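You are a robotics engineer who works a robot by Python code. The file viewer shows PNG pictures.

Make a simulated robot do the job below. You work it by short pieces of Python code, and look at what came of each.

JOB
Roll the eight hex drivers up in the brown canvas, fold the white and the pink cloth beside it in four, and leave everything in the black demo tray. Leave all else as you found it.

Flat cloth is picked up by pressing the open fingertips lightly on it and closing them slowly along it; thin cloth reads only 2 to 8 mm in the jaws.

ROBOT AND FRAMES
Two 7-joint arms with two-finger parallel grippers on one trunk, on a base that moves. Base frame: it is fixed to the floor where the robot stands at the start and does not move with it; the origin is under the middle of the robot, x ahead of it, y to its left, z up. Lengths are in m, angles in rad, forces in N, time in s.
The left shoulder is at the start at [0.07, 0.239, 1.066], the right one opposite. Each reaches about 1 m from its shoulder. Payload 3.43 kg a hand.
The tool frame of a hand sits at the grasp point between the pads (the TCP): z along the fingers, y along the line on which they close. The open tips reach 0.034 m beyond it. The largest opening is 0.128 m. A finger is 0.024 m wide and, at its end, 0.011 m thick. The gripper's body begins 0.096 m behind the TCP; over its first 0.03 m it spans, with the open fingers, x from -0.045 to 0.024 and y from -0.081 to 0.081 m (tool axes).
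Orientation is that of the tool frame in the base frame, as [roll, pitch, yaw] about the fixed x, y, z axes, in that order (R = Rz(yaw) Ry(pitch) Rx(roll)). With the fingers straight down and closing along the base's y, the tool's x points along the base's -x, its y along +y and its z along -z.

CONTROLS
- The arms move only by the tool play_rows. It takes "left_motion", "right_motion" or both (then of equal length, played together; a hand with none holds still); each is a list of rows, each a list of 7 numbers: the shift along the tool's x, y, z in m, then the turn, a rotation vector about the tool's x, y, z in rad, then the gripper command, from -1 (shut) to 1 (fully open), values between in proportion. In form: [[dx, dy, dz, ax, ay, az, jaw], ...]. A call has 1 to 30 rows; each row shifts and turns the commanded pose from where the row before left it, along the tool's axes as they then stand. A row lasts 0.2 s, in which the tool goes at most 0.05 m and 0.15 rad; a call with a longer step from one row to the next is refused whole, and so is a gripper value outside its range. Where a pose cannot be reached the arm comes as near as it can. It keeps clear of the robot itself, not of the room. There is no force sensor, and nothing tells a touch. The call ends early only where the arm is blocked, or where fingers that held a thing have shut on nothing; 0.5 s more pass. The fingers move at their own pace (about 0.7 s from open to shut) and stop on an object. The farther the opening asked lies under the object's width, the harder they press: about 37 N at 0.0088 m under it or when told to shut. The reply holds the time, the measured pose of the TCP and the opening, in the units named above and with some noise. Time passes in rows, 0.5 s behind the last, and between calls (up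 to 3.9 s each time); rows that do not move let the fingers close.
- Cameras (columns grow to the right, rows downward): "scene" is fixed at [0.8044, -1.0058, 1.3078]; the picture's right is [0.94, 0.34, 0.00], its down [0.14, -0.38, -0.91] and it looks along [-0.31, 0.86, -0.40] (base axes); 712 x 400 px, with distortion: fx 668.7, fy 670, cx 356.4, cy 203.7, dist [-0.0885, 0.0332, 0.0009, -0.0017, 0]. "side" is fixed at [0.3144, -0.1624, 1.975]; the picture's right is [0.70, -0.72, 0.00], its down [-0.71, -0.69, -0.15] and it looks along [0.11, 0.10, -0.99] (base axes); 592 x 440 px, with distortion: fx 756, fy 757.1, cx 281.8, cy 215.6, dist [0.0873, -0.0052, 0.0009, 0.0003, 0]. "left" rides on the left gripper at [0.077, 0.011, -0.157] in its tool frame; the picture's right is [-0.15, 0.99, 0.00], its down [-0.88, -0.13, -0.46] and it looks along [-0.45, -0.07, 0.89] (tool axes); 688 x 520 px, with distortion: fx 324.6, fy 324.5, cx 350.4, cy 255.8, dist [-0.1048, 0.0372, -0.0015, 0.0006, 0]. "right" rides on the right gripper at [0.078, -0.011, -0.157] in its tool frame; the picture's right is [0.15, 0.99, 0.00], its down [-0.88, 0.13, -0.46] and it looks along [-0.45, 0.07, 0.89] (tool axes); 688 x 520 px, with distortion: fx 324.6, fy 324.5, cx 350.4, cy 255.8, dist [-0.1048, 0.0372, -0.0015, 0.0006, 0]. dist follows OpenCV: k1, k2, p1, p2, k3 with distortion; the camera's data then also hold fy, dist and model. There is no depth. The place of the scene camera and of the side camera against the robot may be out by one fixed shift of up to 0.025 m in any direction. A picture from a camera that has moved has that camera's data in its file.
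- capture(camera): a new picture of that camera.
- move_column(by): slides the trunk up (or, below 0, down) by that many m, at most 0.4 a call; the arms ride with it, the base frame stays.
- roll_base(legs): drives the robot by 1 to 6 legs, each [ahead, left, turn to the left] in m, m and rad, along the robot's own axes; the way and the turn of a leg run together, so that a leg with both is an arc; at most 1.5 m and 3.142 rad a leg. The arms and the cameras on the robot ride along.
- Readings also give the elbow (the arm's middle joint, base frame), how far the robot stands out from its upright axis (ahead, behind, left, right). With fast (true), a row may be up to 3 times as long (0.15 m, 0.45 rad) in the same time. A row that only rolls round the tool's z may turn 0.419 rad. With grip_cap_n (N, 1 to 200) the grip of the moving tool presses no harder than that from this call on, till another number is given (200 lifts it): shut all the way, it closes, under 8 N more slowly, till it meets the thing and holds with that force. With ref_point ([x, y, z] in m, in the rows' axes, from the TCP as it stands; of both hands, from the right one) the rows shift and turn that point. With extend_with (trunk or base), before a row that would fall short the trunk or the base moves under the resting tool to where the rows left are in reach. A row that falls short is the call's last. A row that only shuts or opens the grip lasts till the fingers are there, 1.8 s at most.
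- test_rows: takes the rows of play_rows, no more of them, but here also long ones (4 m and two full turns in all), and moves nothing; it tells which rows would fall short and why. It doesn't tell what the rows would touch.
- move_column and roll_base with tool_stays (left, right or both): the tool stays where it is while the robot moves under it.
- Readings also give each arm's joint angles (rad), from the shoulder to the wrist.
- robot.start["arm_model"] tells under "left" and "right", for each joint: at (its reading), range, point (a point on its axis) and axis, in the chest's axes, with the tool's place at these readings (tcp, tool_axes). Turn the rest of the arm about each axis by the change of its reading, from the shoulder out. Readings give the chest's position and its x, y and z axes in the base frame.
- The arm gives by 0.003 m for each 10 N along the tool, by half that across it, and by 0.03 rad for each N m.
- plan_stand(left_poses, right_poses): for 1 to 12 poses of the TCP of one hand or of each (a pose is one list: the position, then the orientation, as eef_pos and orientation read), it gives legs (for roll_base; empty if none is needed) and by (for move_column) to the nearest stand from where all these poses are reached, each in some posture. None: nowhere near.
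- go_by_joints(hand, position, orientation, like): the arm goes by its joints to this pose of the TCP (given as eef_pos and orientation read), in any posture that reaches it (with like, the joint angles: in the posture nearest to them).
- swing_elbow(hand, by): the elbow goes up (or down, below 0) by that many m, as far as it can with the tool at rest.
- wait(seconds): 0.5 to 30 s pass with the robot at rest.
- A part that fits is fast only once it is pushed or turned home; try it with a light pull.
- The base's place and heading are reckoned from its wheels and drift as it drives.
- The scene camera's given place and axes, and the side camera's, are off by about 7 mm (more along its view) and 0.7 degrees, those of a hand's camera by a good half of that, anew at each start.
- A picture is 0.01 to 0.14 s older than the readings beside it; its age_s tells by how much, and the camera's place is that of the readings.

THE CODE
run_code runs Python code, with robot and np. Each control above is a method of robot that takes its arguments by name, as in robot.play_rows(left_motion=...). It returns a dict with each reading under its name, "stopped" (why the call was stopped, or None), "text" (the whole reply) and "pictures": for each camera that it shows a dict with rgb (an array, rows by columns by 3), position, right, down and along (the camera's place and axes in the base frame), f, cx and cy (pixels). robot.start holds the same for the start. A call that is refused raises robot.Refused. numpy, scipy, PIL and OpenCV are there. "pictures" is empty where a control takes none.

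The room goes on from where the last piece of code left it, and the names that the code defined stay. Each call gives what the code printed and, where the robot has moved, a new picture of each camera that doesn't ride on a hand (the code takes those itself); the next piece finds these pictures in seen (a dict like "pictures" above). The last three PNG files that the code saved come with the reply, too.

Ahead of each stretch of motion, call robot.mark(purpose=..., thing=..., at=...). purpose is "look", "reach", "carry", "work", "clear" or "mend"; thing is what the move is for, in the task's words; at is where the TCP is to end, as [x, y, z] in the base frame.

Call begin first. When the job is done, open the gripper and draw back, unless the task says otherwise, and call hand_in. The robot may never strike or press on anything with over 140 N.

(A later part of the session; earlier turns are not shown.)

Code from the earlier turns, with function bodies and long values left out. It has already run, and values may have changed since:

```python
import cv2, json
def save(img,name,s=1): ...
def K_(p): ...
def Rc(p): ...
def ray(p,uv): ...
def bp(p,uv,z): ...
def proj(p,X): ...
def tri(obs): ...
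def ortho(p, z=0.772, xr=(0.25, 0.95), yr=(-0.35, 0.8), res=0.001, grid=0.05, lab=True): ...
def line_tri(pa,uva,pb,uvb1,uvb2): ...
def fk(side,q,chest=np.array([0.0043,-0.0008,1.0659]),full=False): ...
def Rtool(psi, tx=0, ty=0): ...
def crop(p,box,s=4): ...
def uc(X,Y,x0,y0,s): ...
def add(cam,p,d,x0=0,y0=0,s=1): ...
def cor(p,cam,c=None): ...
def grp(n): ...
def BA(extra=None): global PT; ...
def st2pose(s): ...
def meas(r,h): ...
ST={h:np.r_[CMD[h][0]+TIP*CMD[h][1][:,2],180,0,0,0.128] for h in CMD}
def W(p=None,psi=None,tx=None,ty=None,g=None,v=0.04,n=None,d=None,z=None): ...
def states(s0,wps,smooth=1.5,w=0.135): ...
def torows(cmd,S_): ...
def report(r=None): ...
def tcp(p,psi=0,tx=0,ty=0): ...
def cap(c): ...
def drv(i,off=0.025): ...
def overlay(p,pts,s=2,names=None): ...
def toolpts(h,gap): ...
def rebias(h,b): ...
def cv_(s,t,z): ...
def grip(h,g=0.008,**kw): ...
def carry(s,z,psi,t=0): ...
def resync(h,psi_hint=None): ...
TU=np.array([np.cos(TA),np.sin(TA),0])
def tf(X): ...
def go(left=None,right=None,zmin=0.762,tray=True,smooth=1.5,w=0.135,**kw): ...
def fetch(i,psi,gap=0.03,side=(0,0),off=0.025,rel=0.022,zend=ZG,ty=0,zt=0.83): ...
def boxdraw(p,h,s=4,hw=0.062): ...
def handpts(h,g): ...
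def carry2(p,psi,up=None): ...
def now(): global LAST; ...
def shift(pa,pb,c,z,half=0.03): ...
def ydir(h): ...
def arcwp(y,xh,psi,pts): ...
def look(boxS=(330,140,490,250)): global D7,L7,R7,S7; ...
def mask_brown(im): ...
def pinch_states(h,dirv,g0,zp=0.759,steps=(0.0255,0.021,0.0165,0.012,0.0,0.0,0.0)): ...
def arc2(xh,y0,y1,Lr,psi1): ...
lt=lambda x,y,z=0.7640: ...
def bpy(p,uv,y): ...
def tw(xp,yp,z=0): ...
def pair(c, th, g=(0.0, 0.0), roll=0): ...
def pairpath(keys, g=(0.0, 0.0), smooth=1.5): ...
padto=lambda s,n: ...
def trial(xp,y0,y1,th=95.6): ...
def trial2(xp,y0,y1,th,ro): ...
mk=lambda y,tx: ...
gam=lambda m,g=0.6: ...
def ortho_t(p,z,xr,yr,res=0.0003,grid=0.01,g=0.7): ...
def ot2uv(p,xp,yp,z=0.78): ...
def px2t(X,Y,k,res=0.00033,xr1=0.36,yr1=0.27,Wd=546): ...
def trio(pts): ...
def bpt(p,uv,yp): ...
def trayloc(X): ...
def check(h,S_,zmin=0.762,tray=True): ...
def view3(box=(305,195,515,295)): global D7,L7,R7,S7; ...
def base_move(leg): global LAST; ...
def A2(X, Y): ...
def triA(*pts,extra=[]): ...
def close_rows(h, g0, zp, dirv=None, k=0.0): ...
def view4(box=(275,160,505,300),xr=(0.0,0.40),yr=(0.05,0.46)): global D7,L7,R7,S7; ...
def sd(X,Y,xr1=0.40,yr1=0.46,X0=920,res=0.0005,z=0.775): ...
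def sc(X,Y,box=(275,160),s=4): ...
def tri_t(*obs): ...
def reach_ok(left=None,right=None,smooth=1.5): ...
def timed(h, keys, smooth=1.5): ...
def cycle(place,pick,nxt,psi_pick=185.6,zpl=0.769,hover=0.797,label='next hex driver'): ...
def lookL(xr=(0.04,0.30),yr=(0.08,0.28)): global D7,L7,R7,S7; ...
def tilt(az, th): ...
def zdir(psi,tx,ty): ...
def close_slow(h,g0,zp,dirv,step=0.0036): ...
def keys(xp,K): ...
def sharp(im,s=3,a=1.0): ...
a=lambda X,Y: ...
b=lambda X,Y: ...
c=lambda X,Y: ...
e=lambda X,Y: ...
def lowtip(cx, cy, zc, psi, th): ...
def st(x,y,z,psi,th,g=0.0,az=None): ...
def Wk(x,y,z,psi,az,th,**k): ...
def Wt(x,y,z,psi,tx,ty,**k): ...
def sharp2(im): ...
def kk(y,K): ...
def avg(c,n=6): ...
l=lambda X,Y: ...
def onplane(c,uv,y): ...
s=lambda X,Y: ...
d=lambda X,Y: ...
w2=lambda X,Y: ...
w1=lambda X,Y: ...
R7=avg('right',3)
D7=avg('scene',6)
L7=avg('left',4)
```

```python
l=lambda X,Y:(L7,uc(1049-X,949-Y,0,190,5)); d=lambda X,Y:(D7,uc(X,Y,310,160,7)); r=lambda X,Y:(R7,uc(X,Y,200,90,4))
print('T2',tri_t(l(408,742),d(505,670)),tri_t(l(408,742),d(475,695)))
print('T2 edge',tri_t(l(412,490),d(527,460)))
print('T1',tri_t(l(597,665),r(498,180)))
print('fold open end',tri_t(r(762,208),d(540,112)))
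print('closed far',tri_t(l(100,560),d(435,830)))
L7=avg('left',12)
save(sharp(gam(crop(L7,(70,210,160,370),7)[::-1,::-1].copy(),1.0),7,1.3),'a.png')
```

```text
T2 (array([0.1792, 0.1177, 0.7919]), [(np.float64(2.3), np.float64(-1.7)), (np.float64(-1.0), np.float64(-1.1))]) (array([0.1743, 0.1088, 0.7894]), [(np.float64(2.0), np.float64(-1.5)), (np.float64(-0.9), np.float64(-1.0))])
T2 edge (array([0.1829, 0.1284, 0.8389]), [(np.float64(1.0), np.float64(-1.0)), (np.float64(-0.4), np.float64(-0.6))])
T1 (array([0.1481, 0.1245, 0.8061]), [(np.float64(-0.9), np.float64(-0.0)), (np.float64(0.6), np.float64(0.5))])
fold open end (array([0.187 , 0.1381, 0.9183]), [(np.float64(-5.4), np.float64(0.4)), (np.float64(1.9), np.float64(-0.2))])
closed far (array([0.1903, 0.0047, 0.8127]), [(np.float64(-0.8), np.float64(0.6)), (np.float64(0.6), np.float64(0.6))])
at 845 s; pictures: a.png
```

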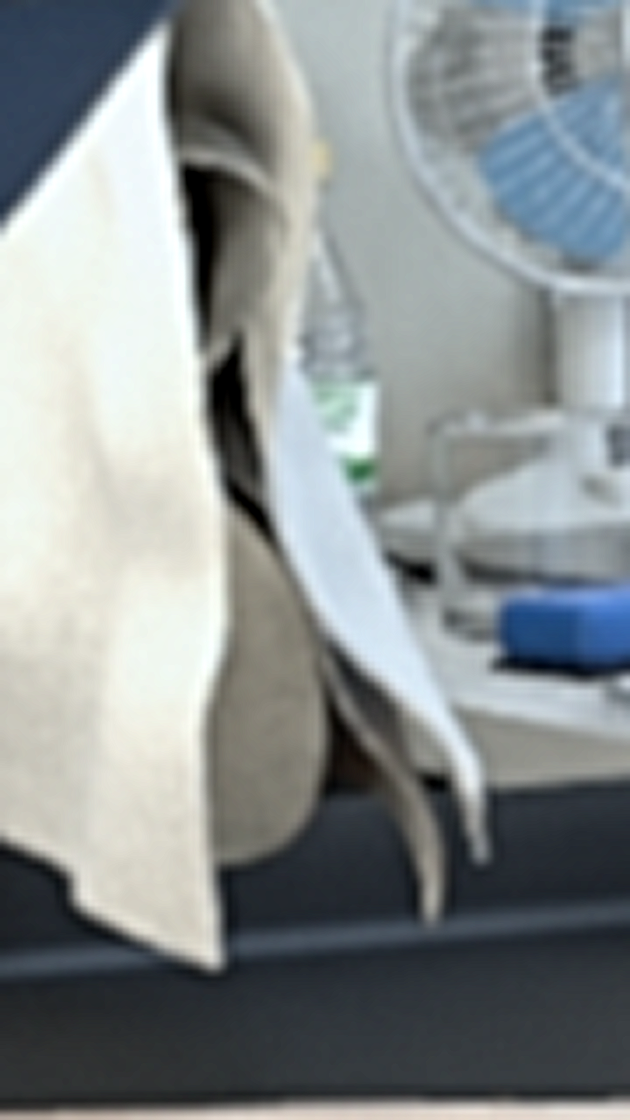

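```python
wr=[W(p=tw(0.18,0.085,0.975),v=0.015)]
wl=[Wt(0.27,0.24,0.875,100,-60,-10,g=0.05),Wt(0.18,0.20,0.885,95.6,-68,-6.7,g=0.035,v=0.03)]
SL=states(ST['left'],wl); ok=reach_ok(left=wl,right=wr) and not check('left',SL); print(ok)
p_,Rm=st2pose(SL[-1]); print('cam',tf(p_+Rm@[0.077,0.011,-0.157]),'lowest',tf(p_+handpts('left',0.035)@Rm.T)[:,2].min())
if ok:
    robot.mark(purpose='mend',thing='white cloth',at=tcp(SL[-1,:3],*SL[-1,3:6]))
    go(left=wl,right=wr)
R7=avg('right',3); D7=avg('scene',6); L7=avg('left',8)
save(gam(crop(R7,(200,90,560,330),3),1.5),'a.png')
save(sharp(gam(crop(D7,(310,130,440,275),7),0.9),7),'b.png')
save(sharp(gam(crop(L7,(260,140,440,360),5)[::-1,::-1].copy(),0.9),5),'c.png')
```

```text
True
cam [0.1909 0.4059 0.884 ] lowest 0.854461618191025
8 rows
left tip [ 0.5268 -0.0406  0.8851] err mm [-0.6 -0.2  0.4] rot mrad [10.  0.  2.] gap 0.0337 q [1.492, 0.321, -1.663, 1.709, 1.754, -0.291, -0.3]
right tip [ 0.5381 -0.1557  0.9752] err mm [-0.5 -0.9  0.2] rot mrad [ 5.  1. -4.] gap 0.002 q [2.046, 0.867, -1.794, 1.621, -1.26, 1.695, -0.916]
t 847.5 chest [-0.0734, 0.1823, 1.0637] stopped None
at 848 s; pictures: scene, side, a.png, b.png, c.png
```

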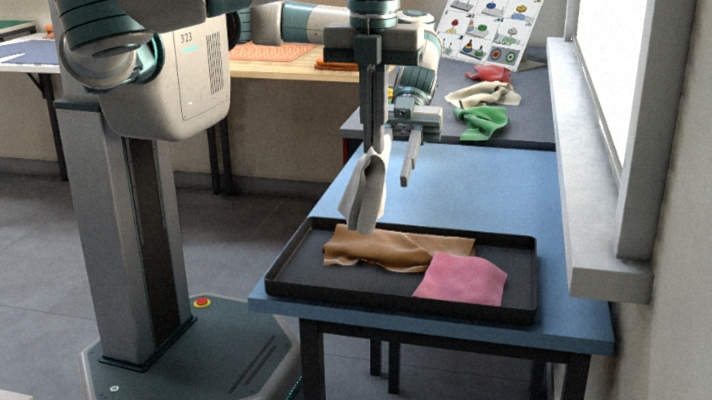

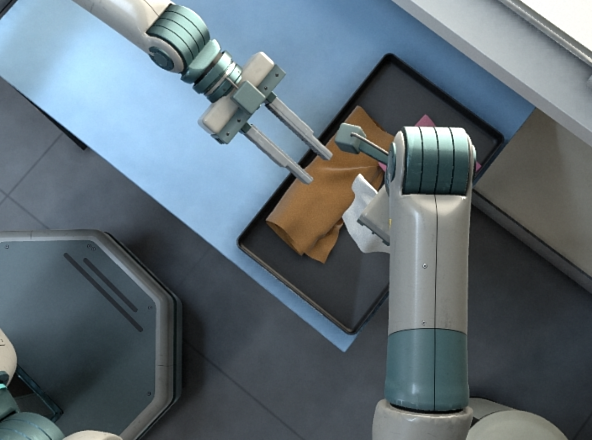

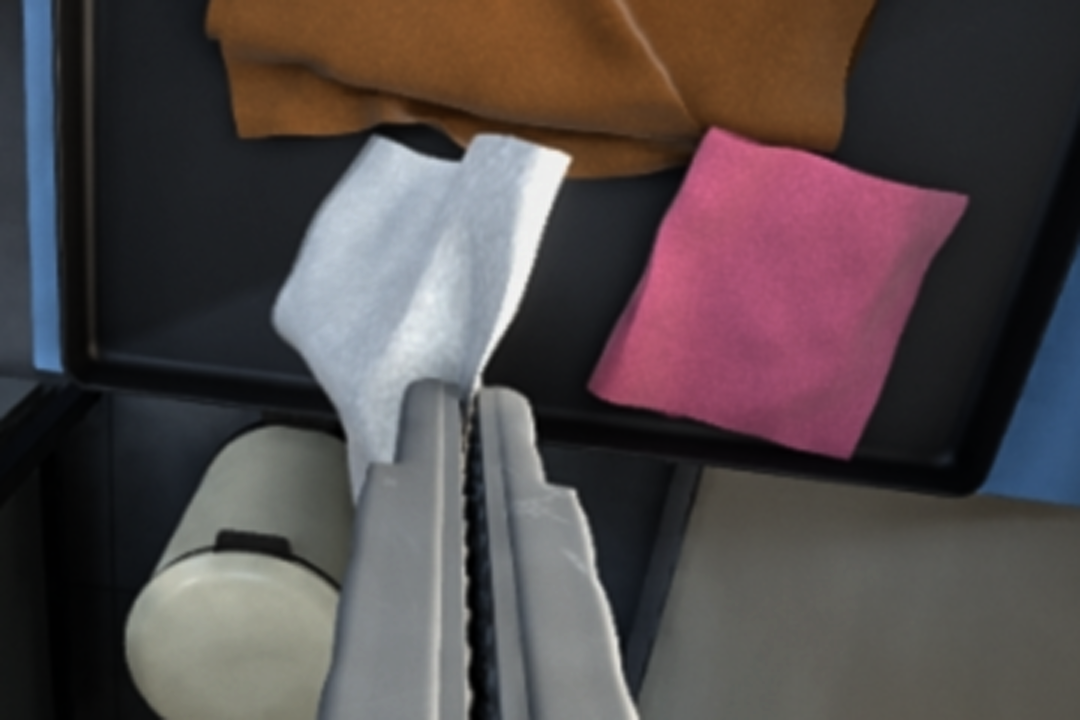

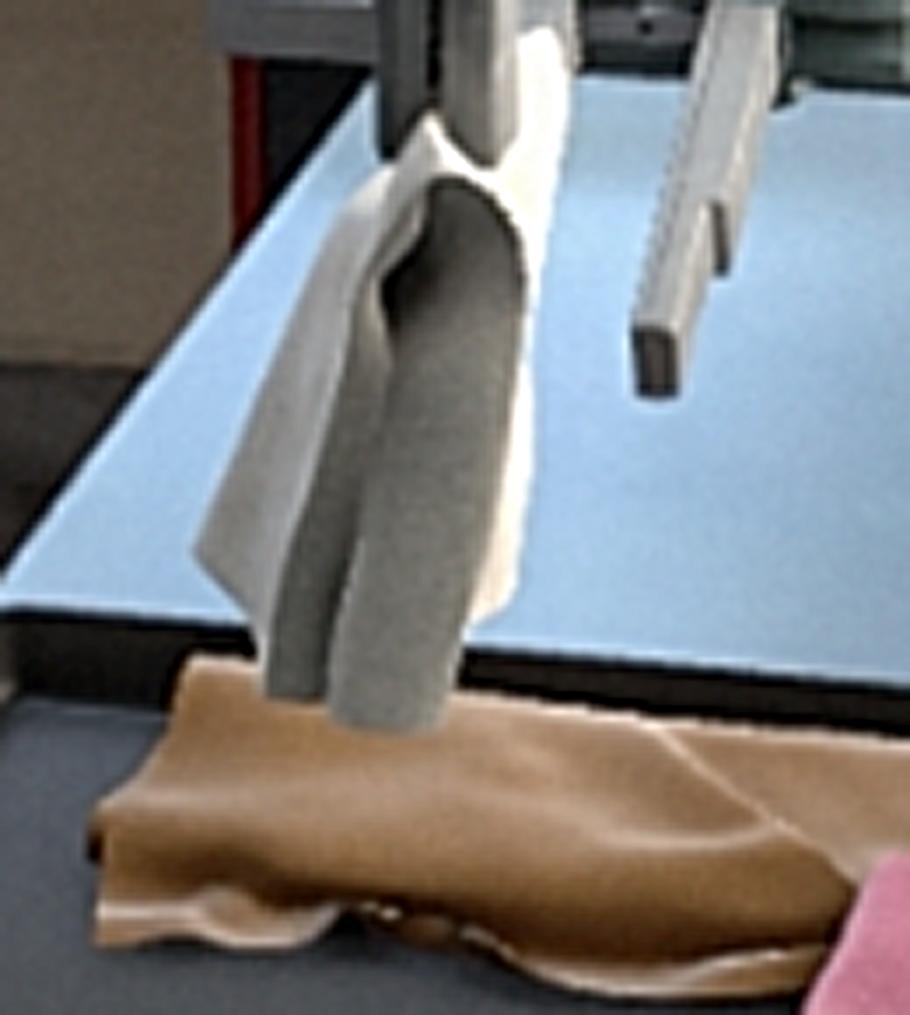

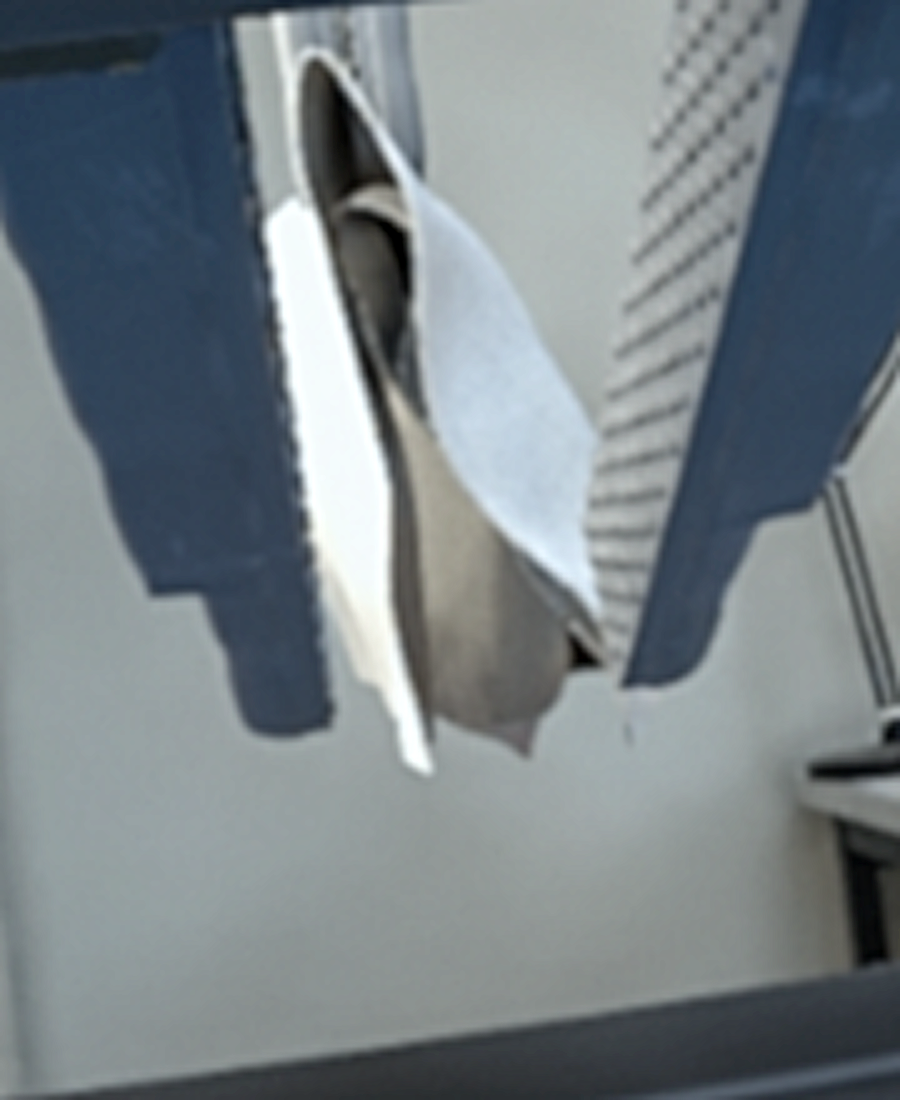

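```python
l=lambda X,Y:(L7,uc(899-X,1099-Y,260,140,5)); d=lambda X,Y:(D7,uc(X,Y,310,130,7))
print('T2',tri_t(l(432,775),d(510,612)),tri_t(l(432,775),d(515,595)),'edge',onplane(*l(392,600),0.13),onplane(*l(390,450),0.135))
LW1=L7
wl=[Wt(0.179,0.16,0.885,95.6,-68,-6.7,g=0.02,n=2),Wt(0.179,0.111,0.869,95.6,-68,-6.7,v=0.018)]
print(reach_ok(left=wl),check('left',states(ST['left'],wl)))
robot.mark(purpose='mend',thing='white cloth',at=tcp(tw(0.179,0.111,0.869),95.6,-68,-6.7))
go(left=wl)
L7=avg('left',6); R7=avg('right',3)
save(sharp(gam(crop(L7,(260,160,440,360),5)[::-1,::-1].copy(),0.9),5),'c.png')
save(gam(crop(R7,(200,60,500,300),3),1.3),'a.png')
```

```text
T2 (array([0.182 , 0.1136, 0.8591]), [(np.float64(0.6), np.float64(-0.4)), (np.float64(-0.4), np.float64(-0.2))]) (array([0.182 , 0.1208, 0.8598]), [(np.float64(0.3), np.float64(-0.2)), (np.float64(-0.2), np.float64(-0.1))]) edge [0.1849 0.13   0.8906] [0.1822 0.135  0.9153]
True []
7 rows
left tip [ 0.5349 -0.1292  0.8679] err mm [-0.2  0.  -1.1] rot mrad [ 1. -2. -2.] gap 0.0185 q [1.454, 0.117, -1.665, 1.508, 1.733, -0.274, -0.298]
right tip [ 0.5383 -0.1557  0.975 ] err mm [-0.3 -0.9  0. ] rot mrad [ 5.  1. -4.] gap 0.002 q [2.044, 0.867, -1.794, 1.623, -1.262, 1.691, -0.915]
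t 850.2 chest [-0.0732, 0.182, 1.0656] stopped None
at 851 s; pictures: scene, side, c.png, a.png
```

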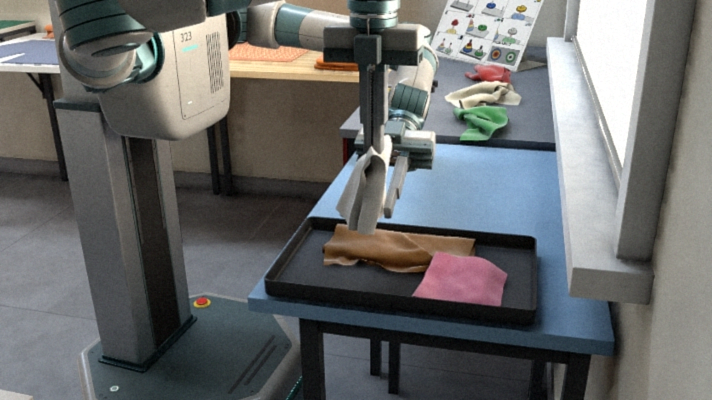

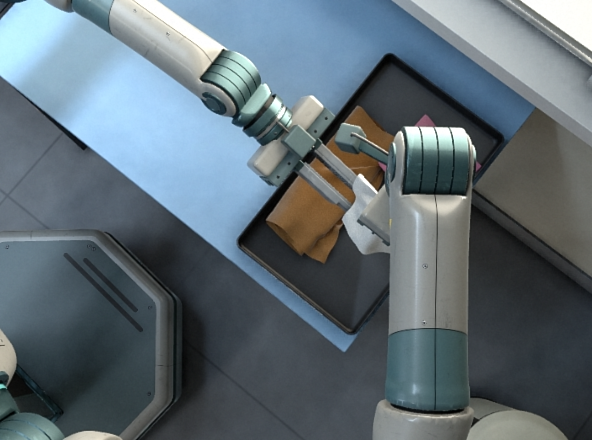

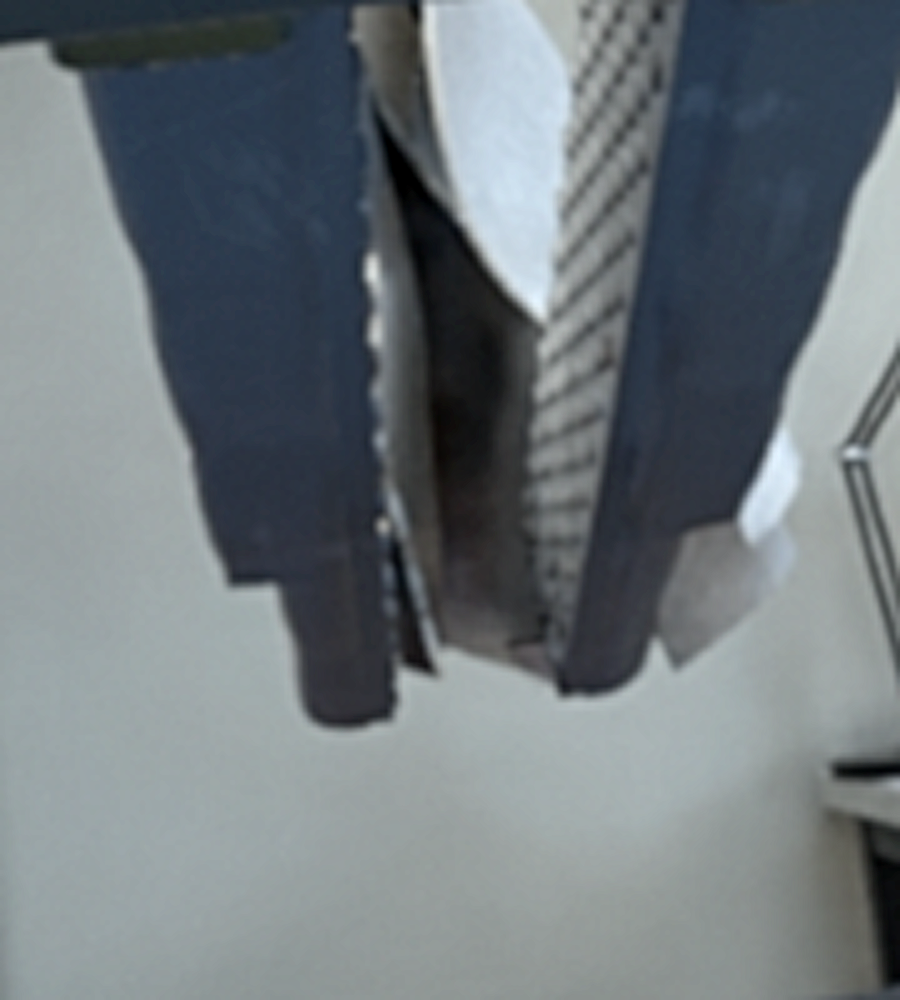

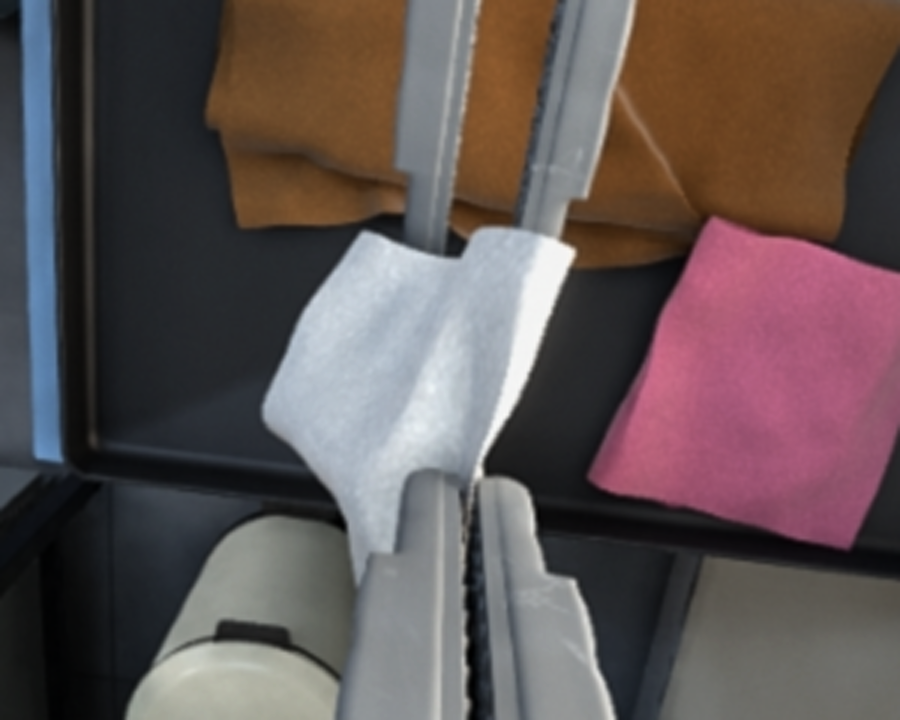

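```python
r=go(left=[W(p=tw(0.184,0.109,0.868),g=0.0,n=2),W(n=1)],smooth=0.5)
wl=[W(p=tw(0.235,0.112,0.883),psi=112,**tilt(-68,68),v=0.014)]
print(reach_ok(left=wl))
go(left=wl)
L7=avg('left',6); R7=avg('right',3); D7=avg('scene',4)
save(sharp(gam(crop(L7,(220,150,440,360),5)[::-1,::-1].copy(),0.8),5),'c.png')
save(gam(crop(R7,(200,60,500,300),3),1.3),'a.png')
save(sharp(gam(crop(D7,(310,130,460,275),6),0.9),7),'b.png')
```

```text
4 rows
left tip [ 0.54   -0.1309  0.867 ] err mm [-0.2 -0.2 -1. ] rot mrad [ 2.  1. -3.] gap 0.0017 q [1.435, 0.11, -1.637, 1.484, 1.759, -0.304, -0.346]
right tip [ 0.5383 -0.1558  0.975 ] err mm [-0.3 -1.   0. ] rot mrad [ 5.  1. -4.] gap 0.002 q [2.044, 0.867, -1.794, 1.623, -1.262, 1.691, -0.915]
t 851.6 chest [-0.0732, 0.1819, 1.0656] stopped None
True
5 rows
left tip [ 0.5906 -0.123   0.8825] err mm [-0.  -0.2 -0.2] rot mrad [ 6.  4. -3.] gap 0.0017 q [1.393, 0.103, -1.538, 1.539, 0.883, -0.457, 0.553]
right tip [ 0.5383 -0.1559  0.9749] err mm [-0.3 -1.1 -0.1] rot mrad [ 5.  1. -6.] gap 0.002 q [2.044, 0.869, -1.794, 1.625, -1.262, 1.691, -0.915]
t 853.3 chest [-0.0732, 0.1819, 1.0656] stopped None
at 855 s; pictures: scene, side, c.png, a.png, b.png
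```

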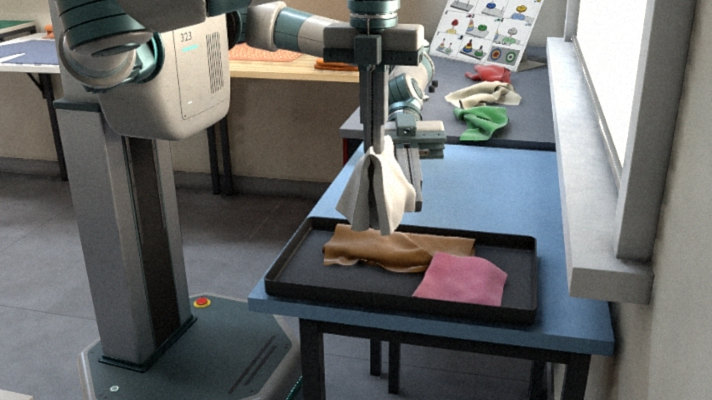

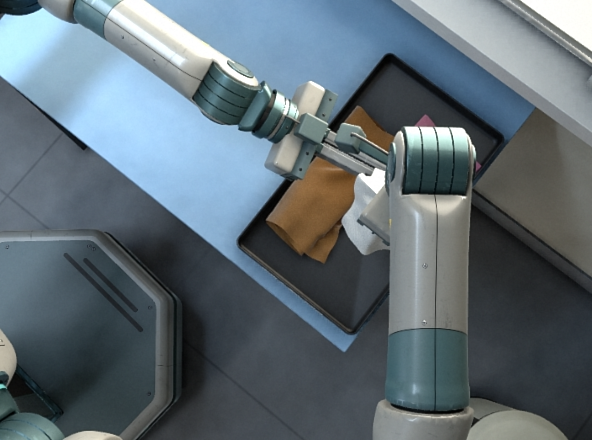

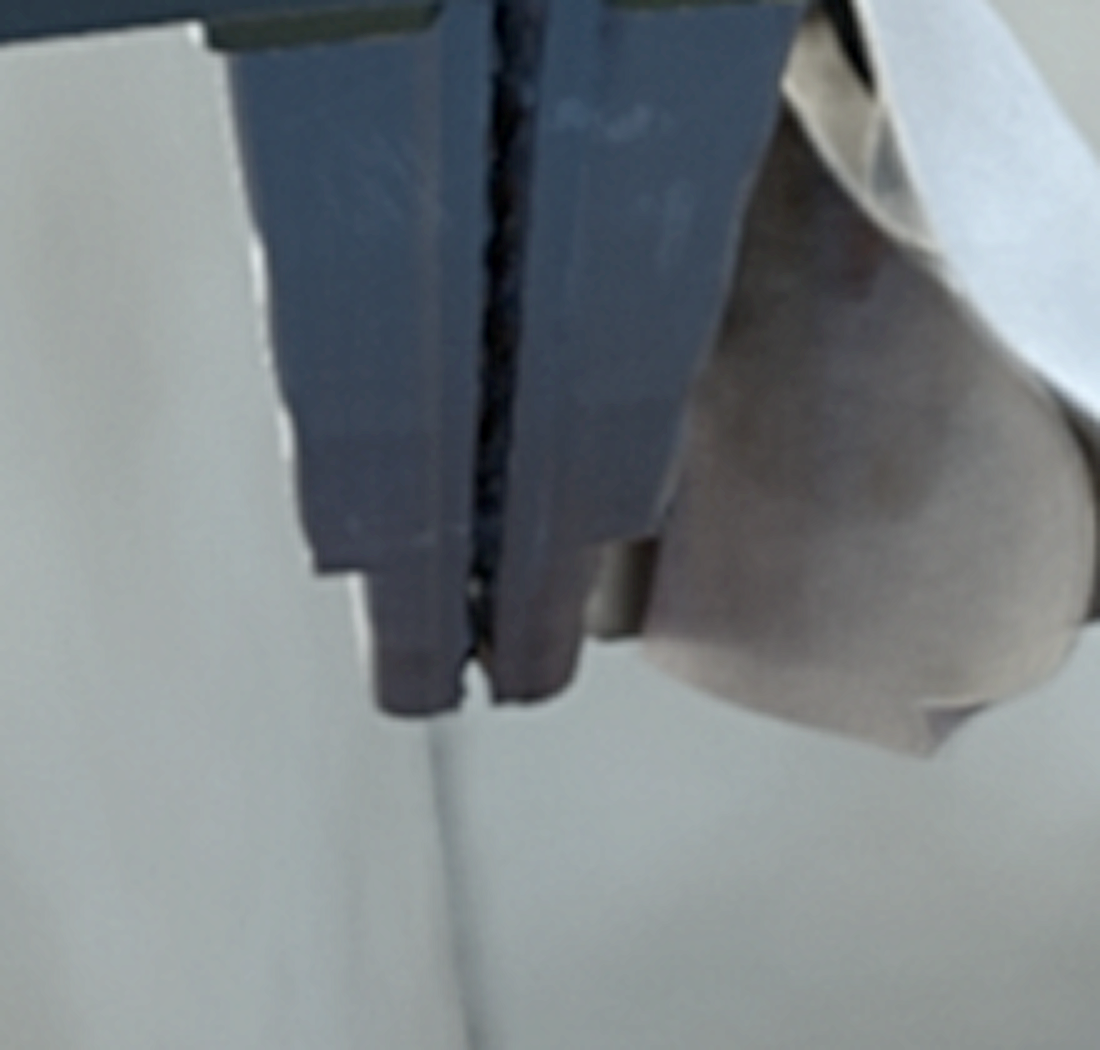

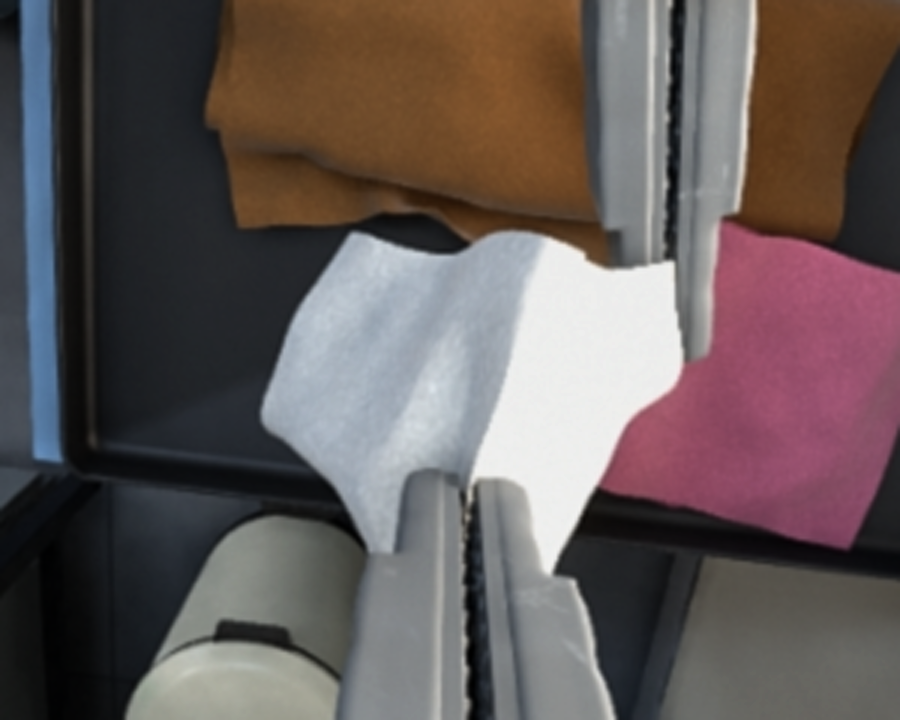

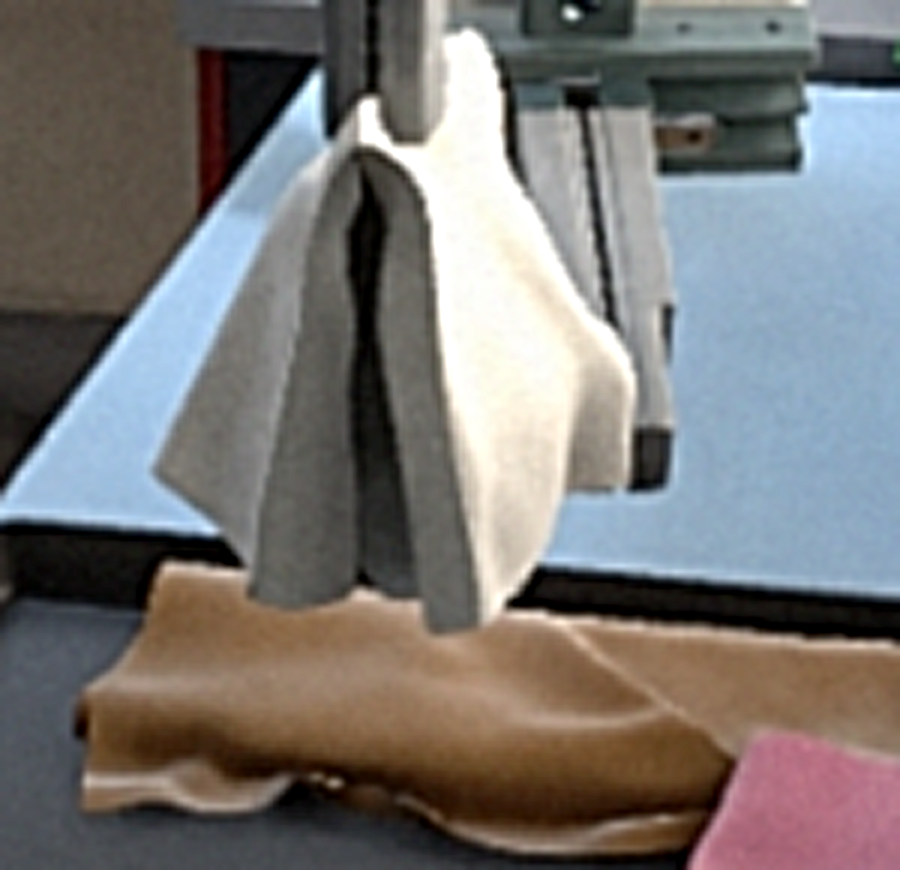

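```python
L7=avg('left',4); R7=avg('right',4); S7=avg('scene',4)
import inspect
print(ST)
```

```text
{'left': array([  0.5907,  -0.1228,   0.883 , 112.    , -63.0485, -25.4732,   0.    ]), 'right': array([ 0.5386, -0.155 ,  0.975 , 95.6   ,  0.    ,  0.    ,  0.    ])}
at 855 s; pictures: none, as the robot has not moved
```

```python
save(sharp(cv2.resize(L7['rgb'],None,fx=2,fy=2,interpolation=cv2.INTER_CUBIC)),'a.png')
save(sharp(cv2.resize(R7['rgb'],None,fx=2,fy=2,interpolation=cv2.INTER_CUBIC)),'b.png')
save(cv2.resize(S7['rgb'],None,fx=2,fy=2,interpolation=cv2.INTER_CUBIC),'c.png')
```

```text
at 855 s; pictures: a.png, b.png, c.png
```

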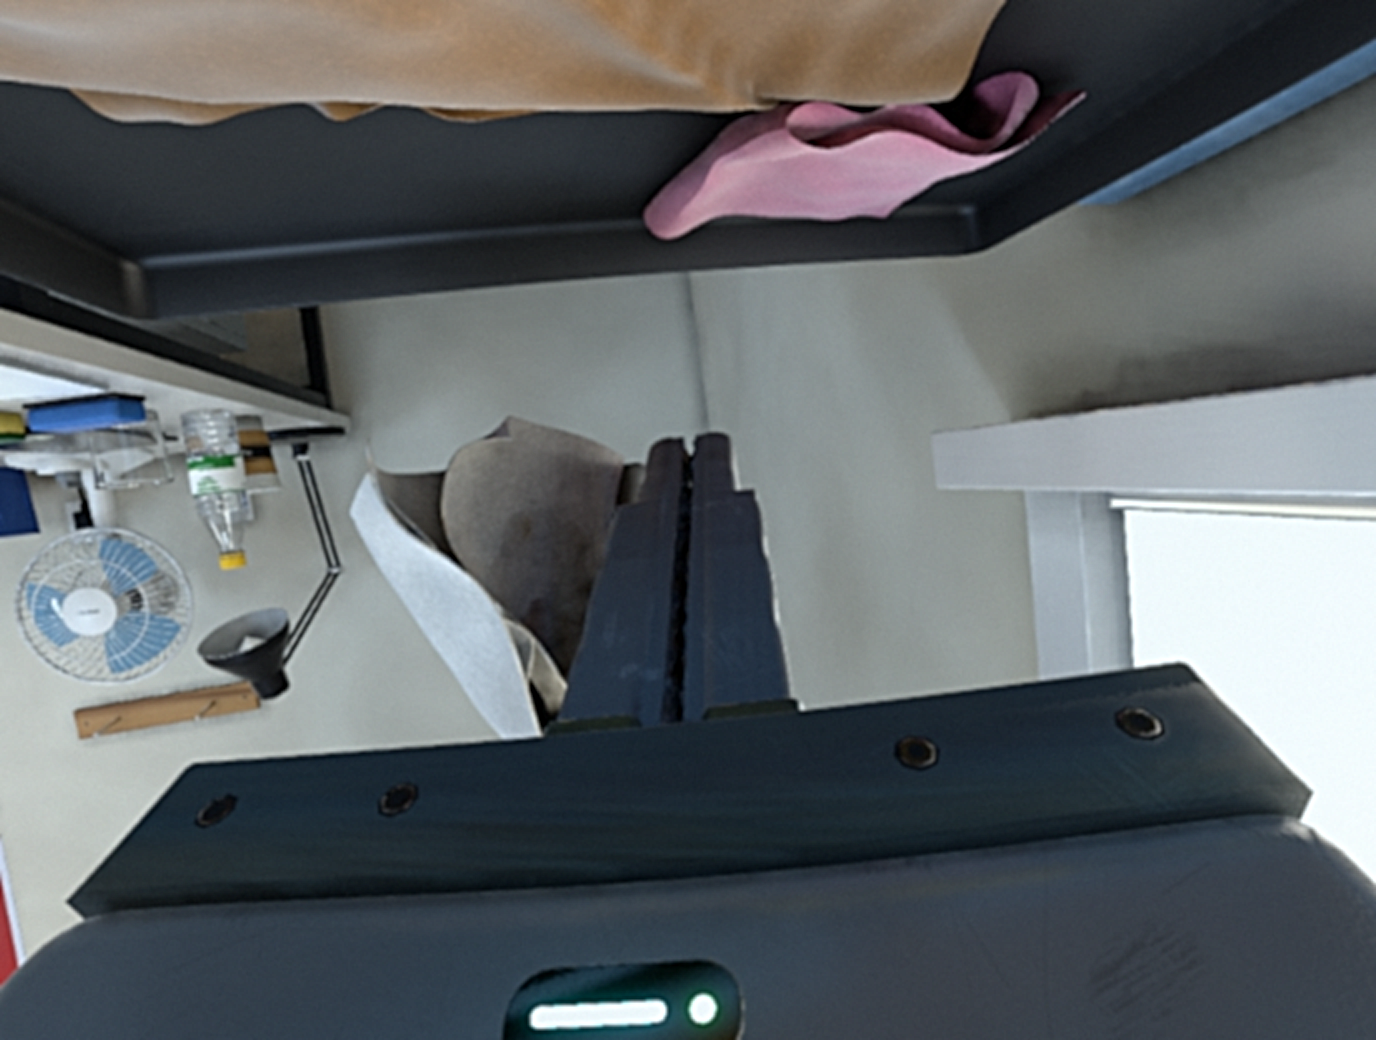

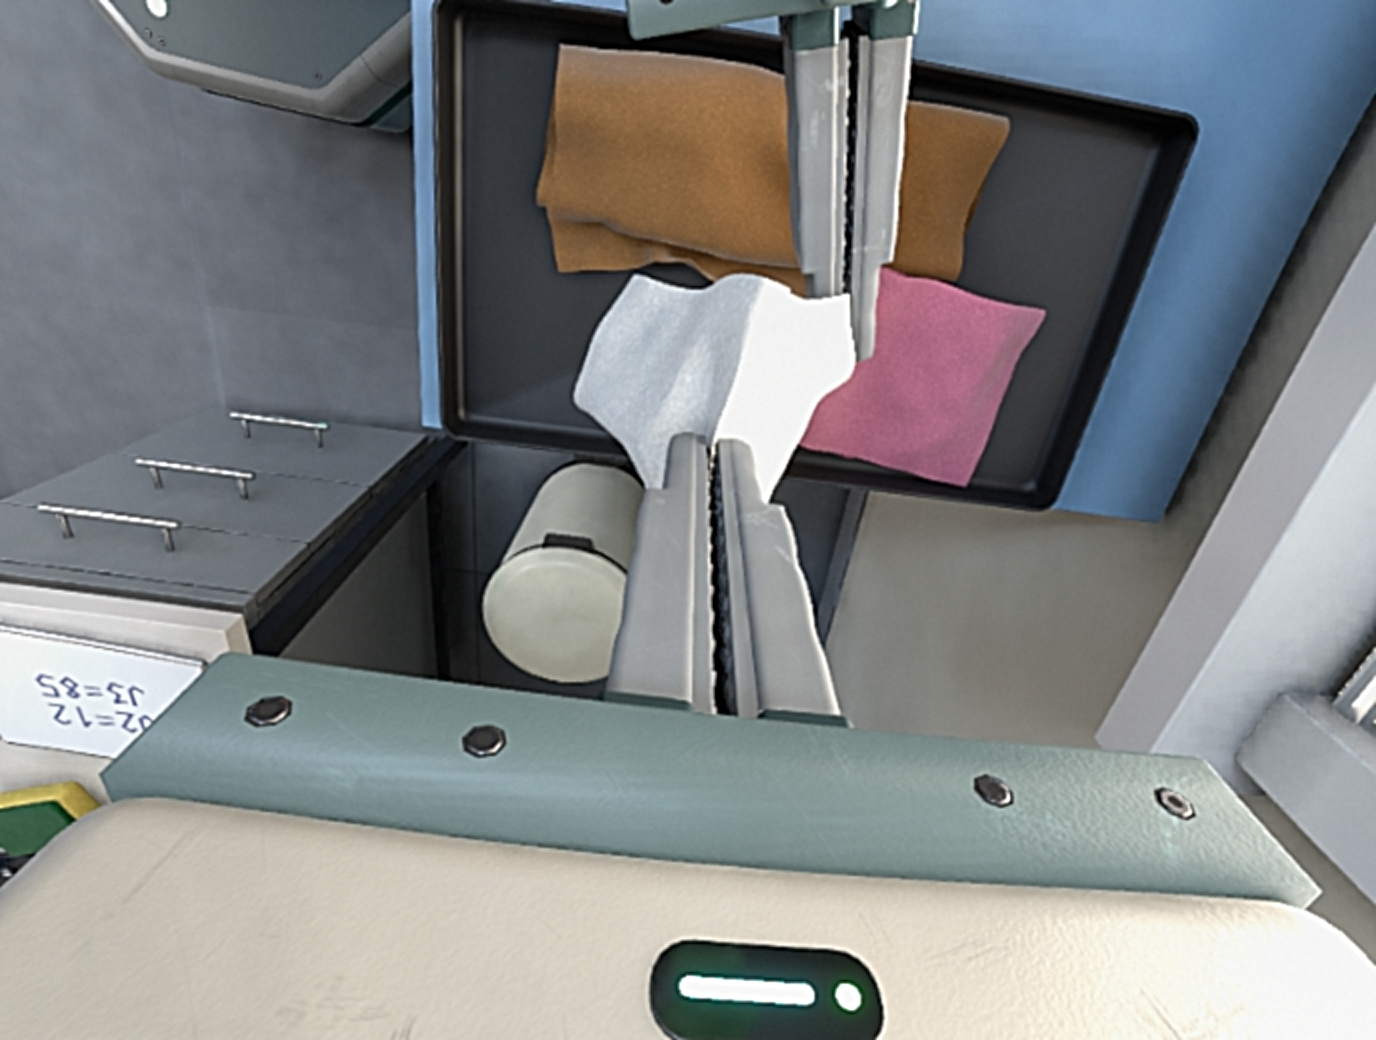

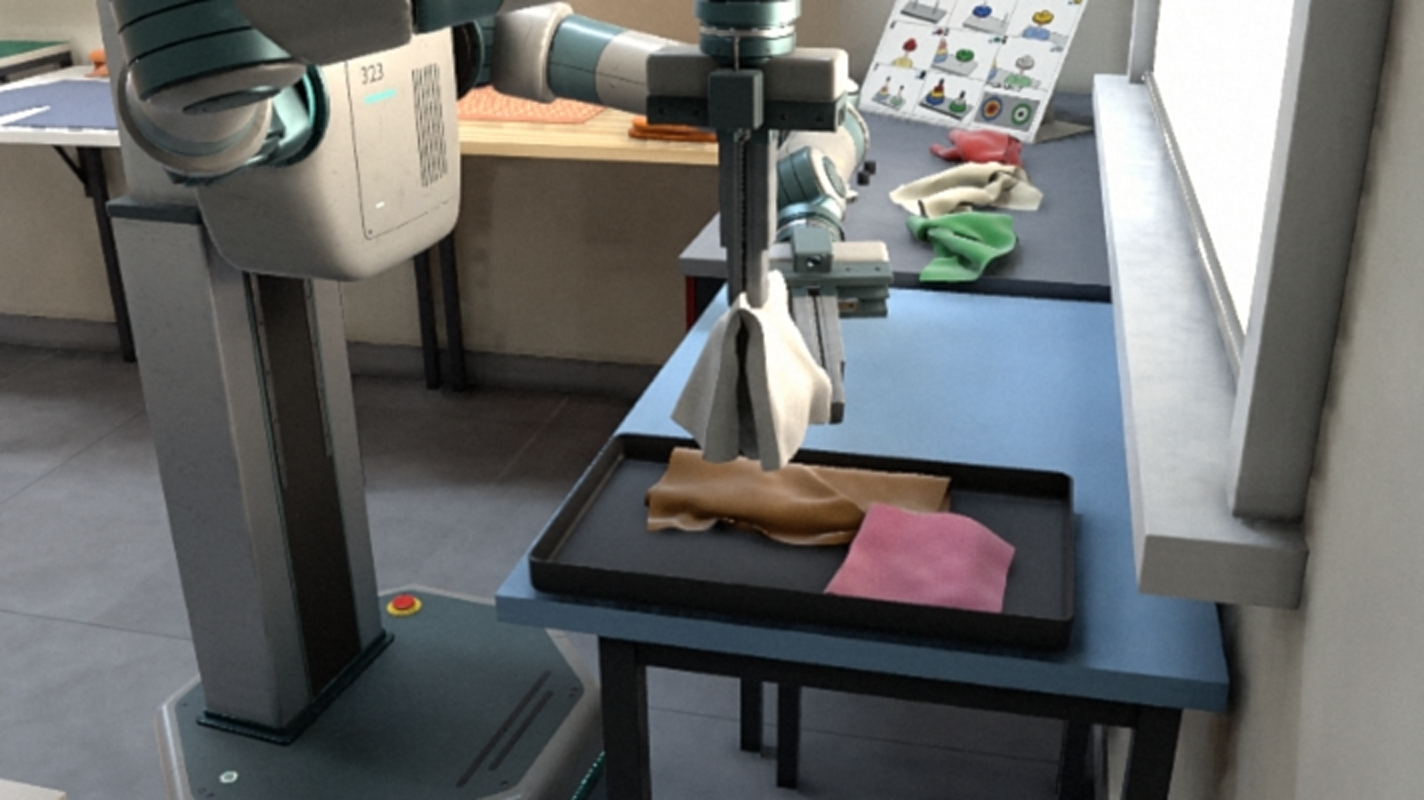

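```python
L7=avg('left',10)
a=crop(L7,(160,190,370,390),5)
a=np.ascontiguousarray(a[::-1,::-1])
save(sharp(gam(a,0.7),5,1.0),'a.png')
b=cv2.resize(LW1['rgb'],None,fx=2,fy=2,interpolation=cv2.INTER_CUBIC)
save(sharp(b),'b.png')
S7=avg('scene',8)
save(sharp(crop(S7,(320,120,440,250),7),5),'c.png')
print(tf(np.array(L7['position'])), tf(np.array(LW1['position'])))
```

```text
[0.1908 0.3116 0.8796] [0.193  0.404  0.8819]
at 855 s; pictures: a.png, b.png, c.png
```

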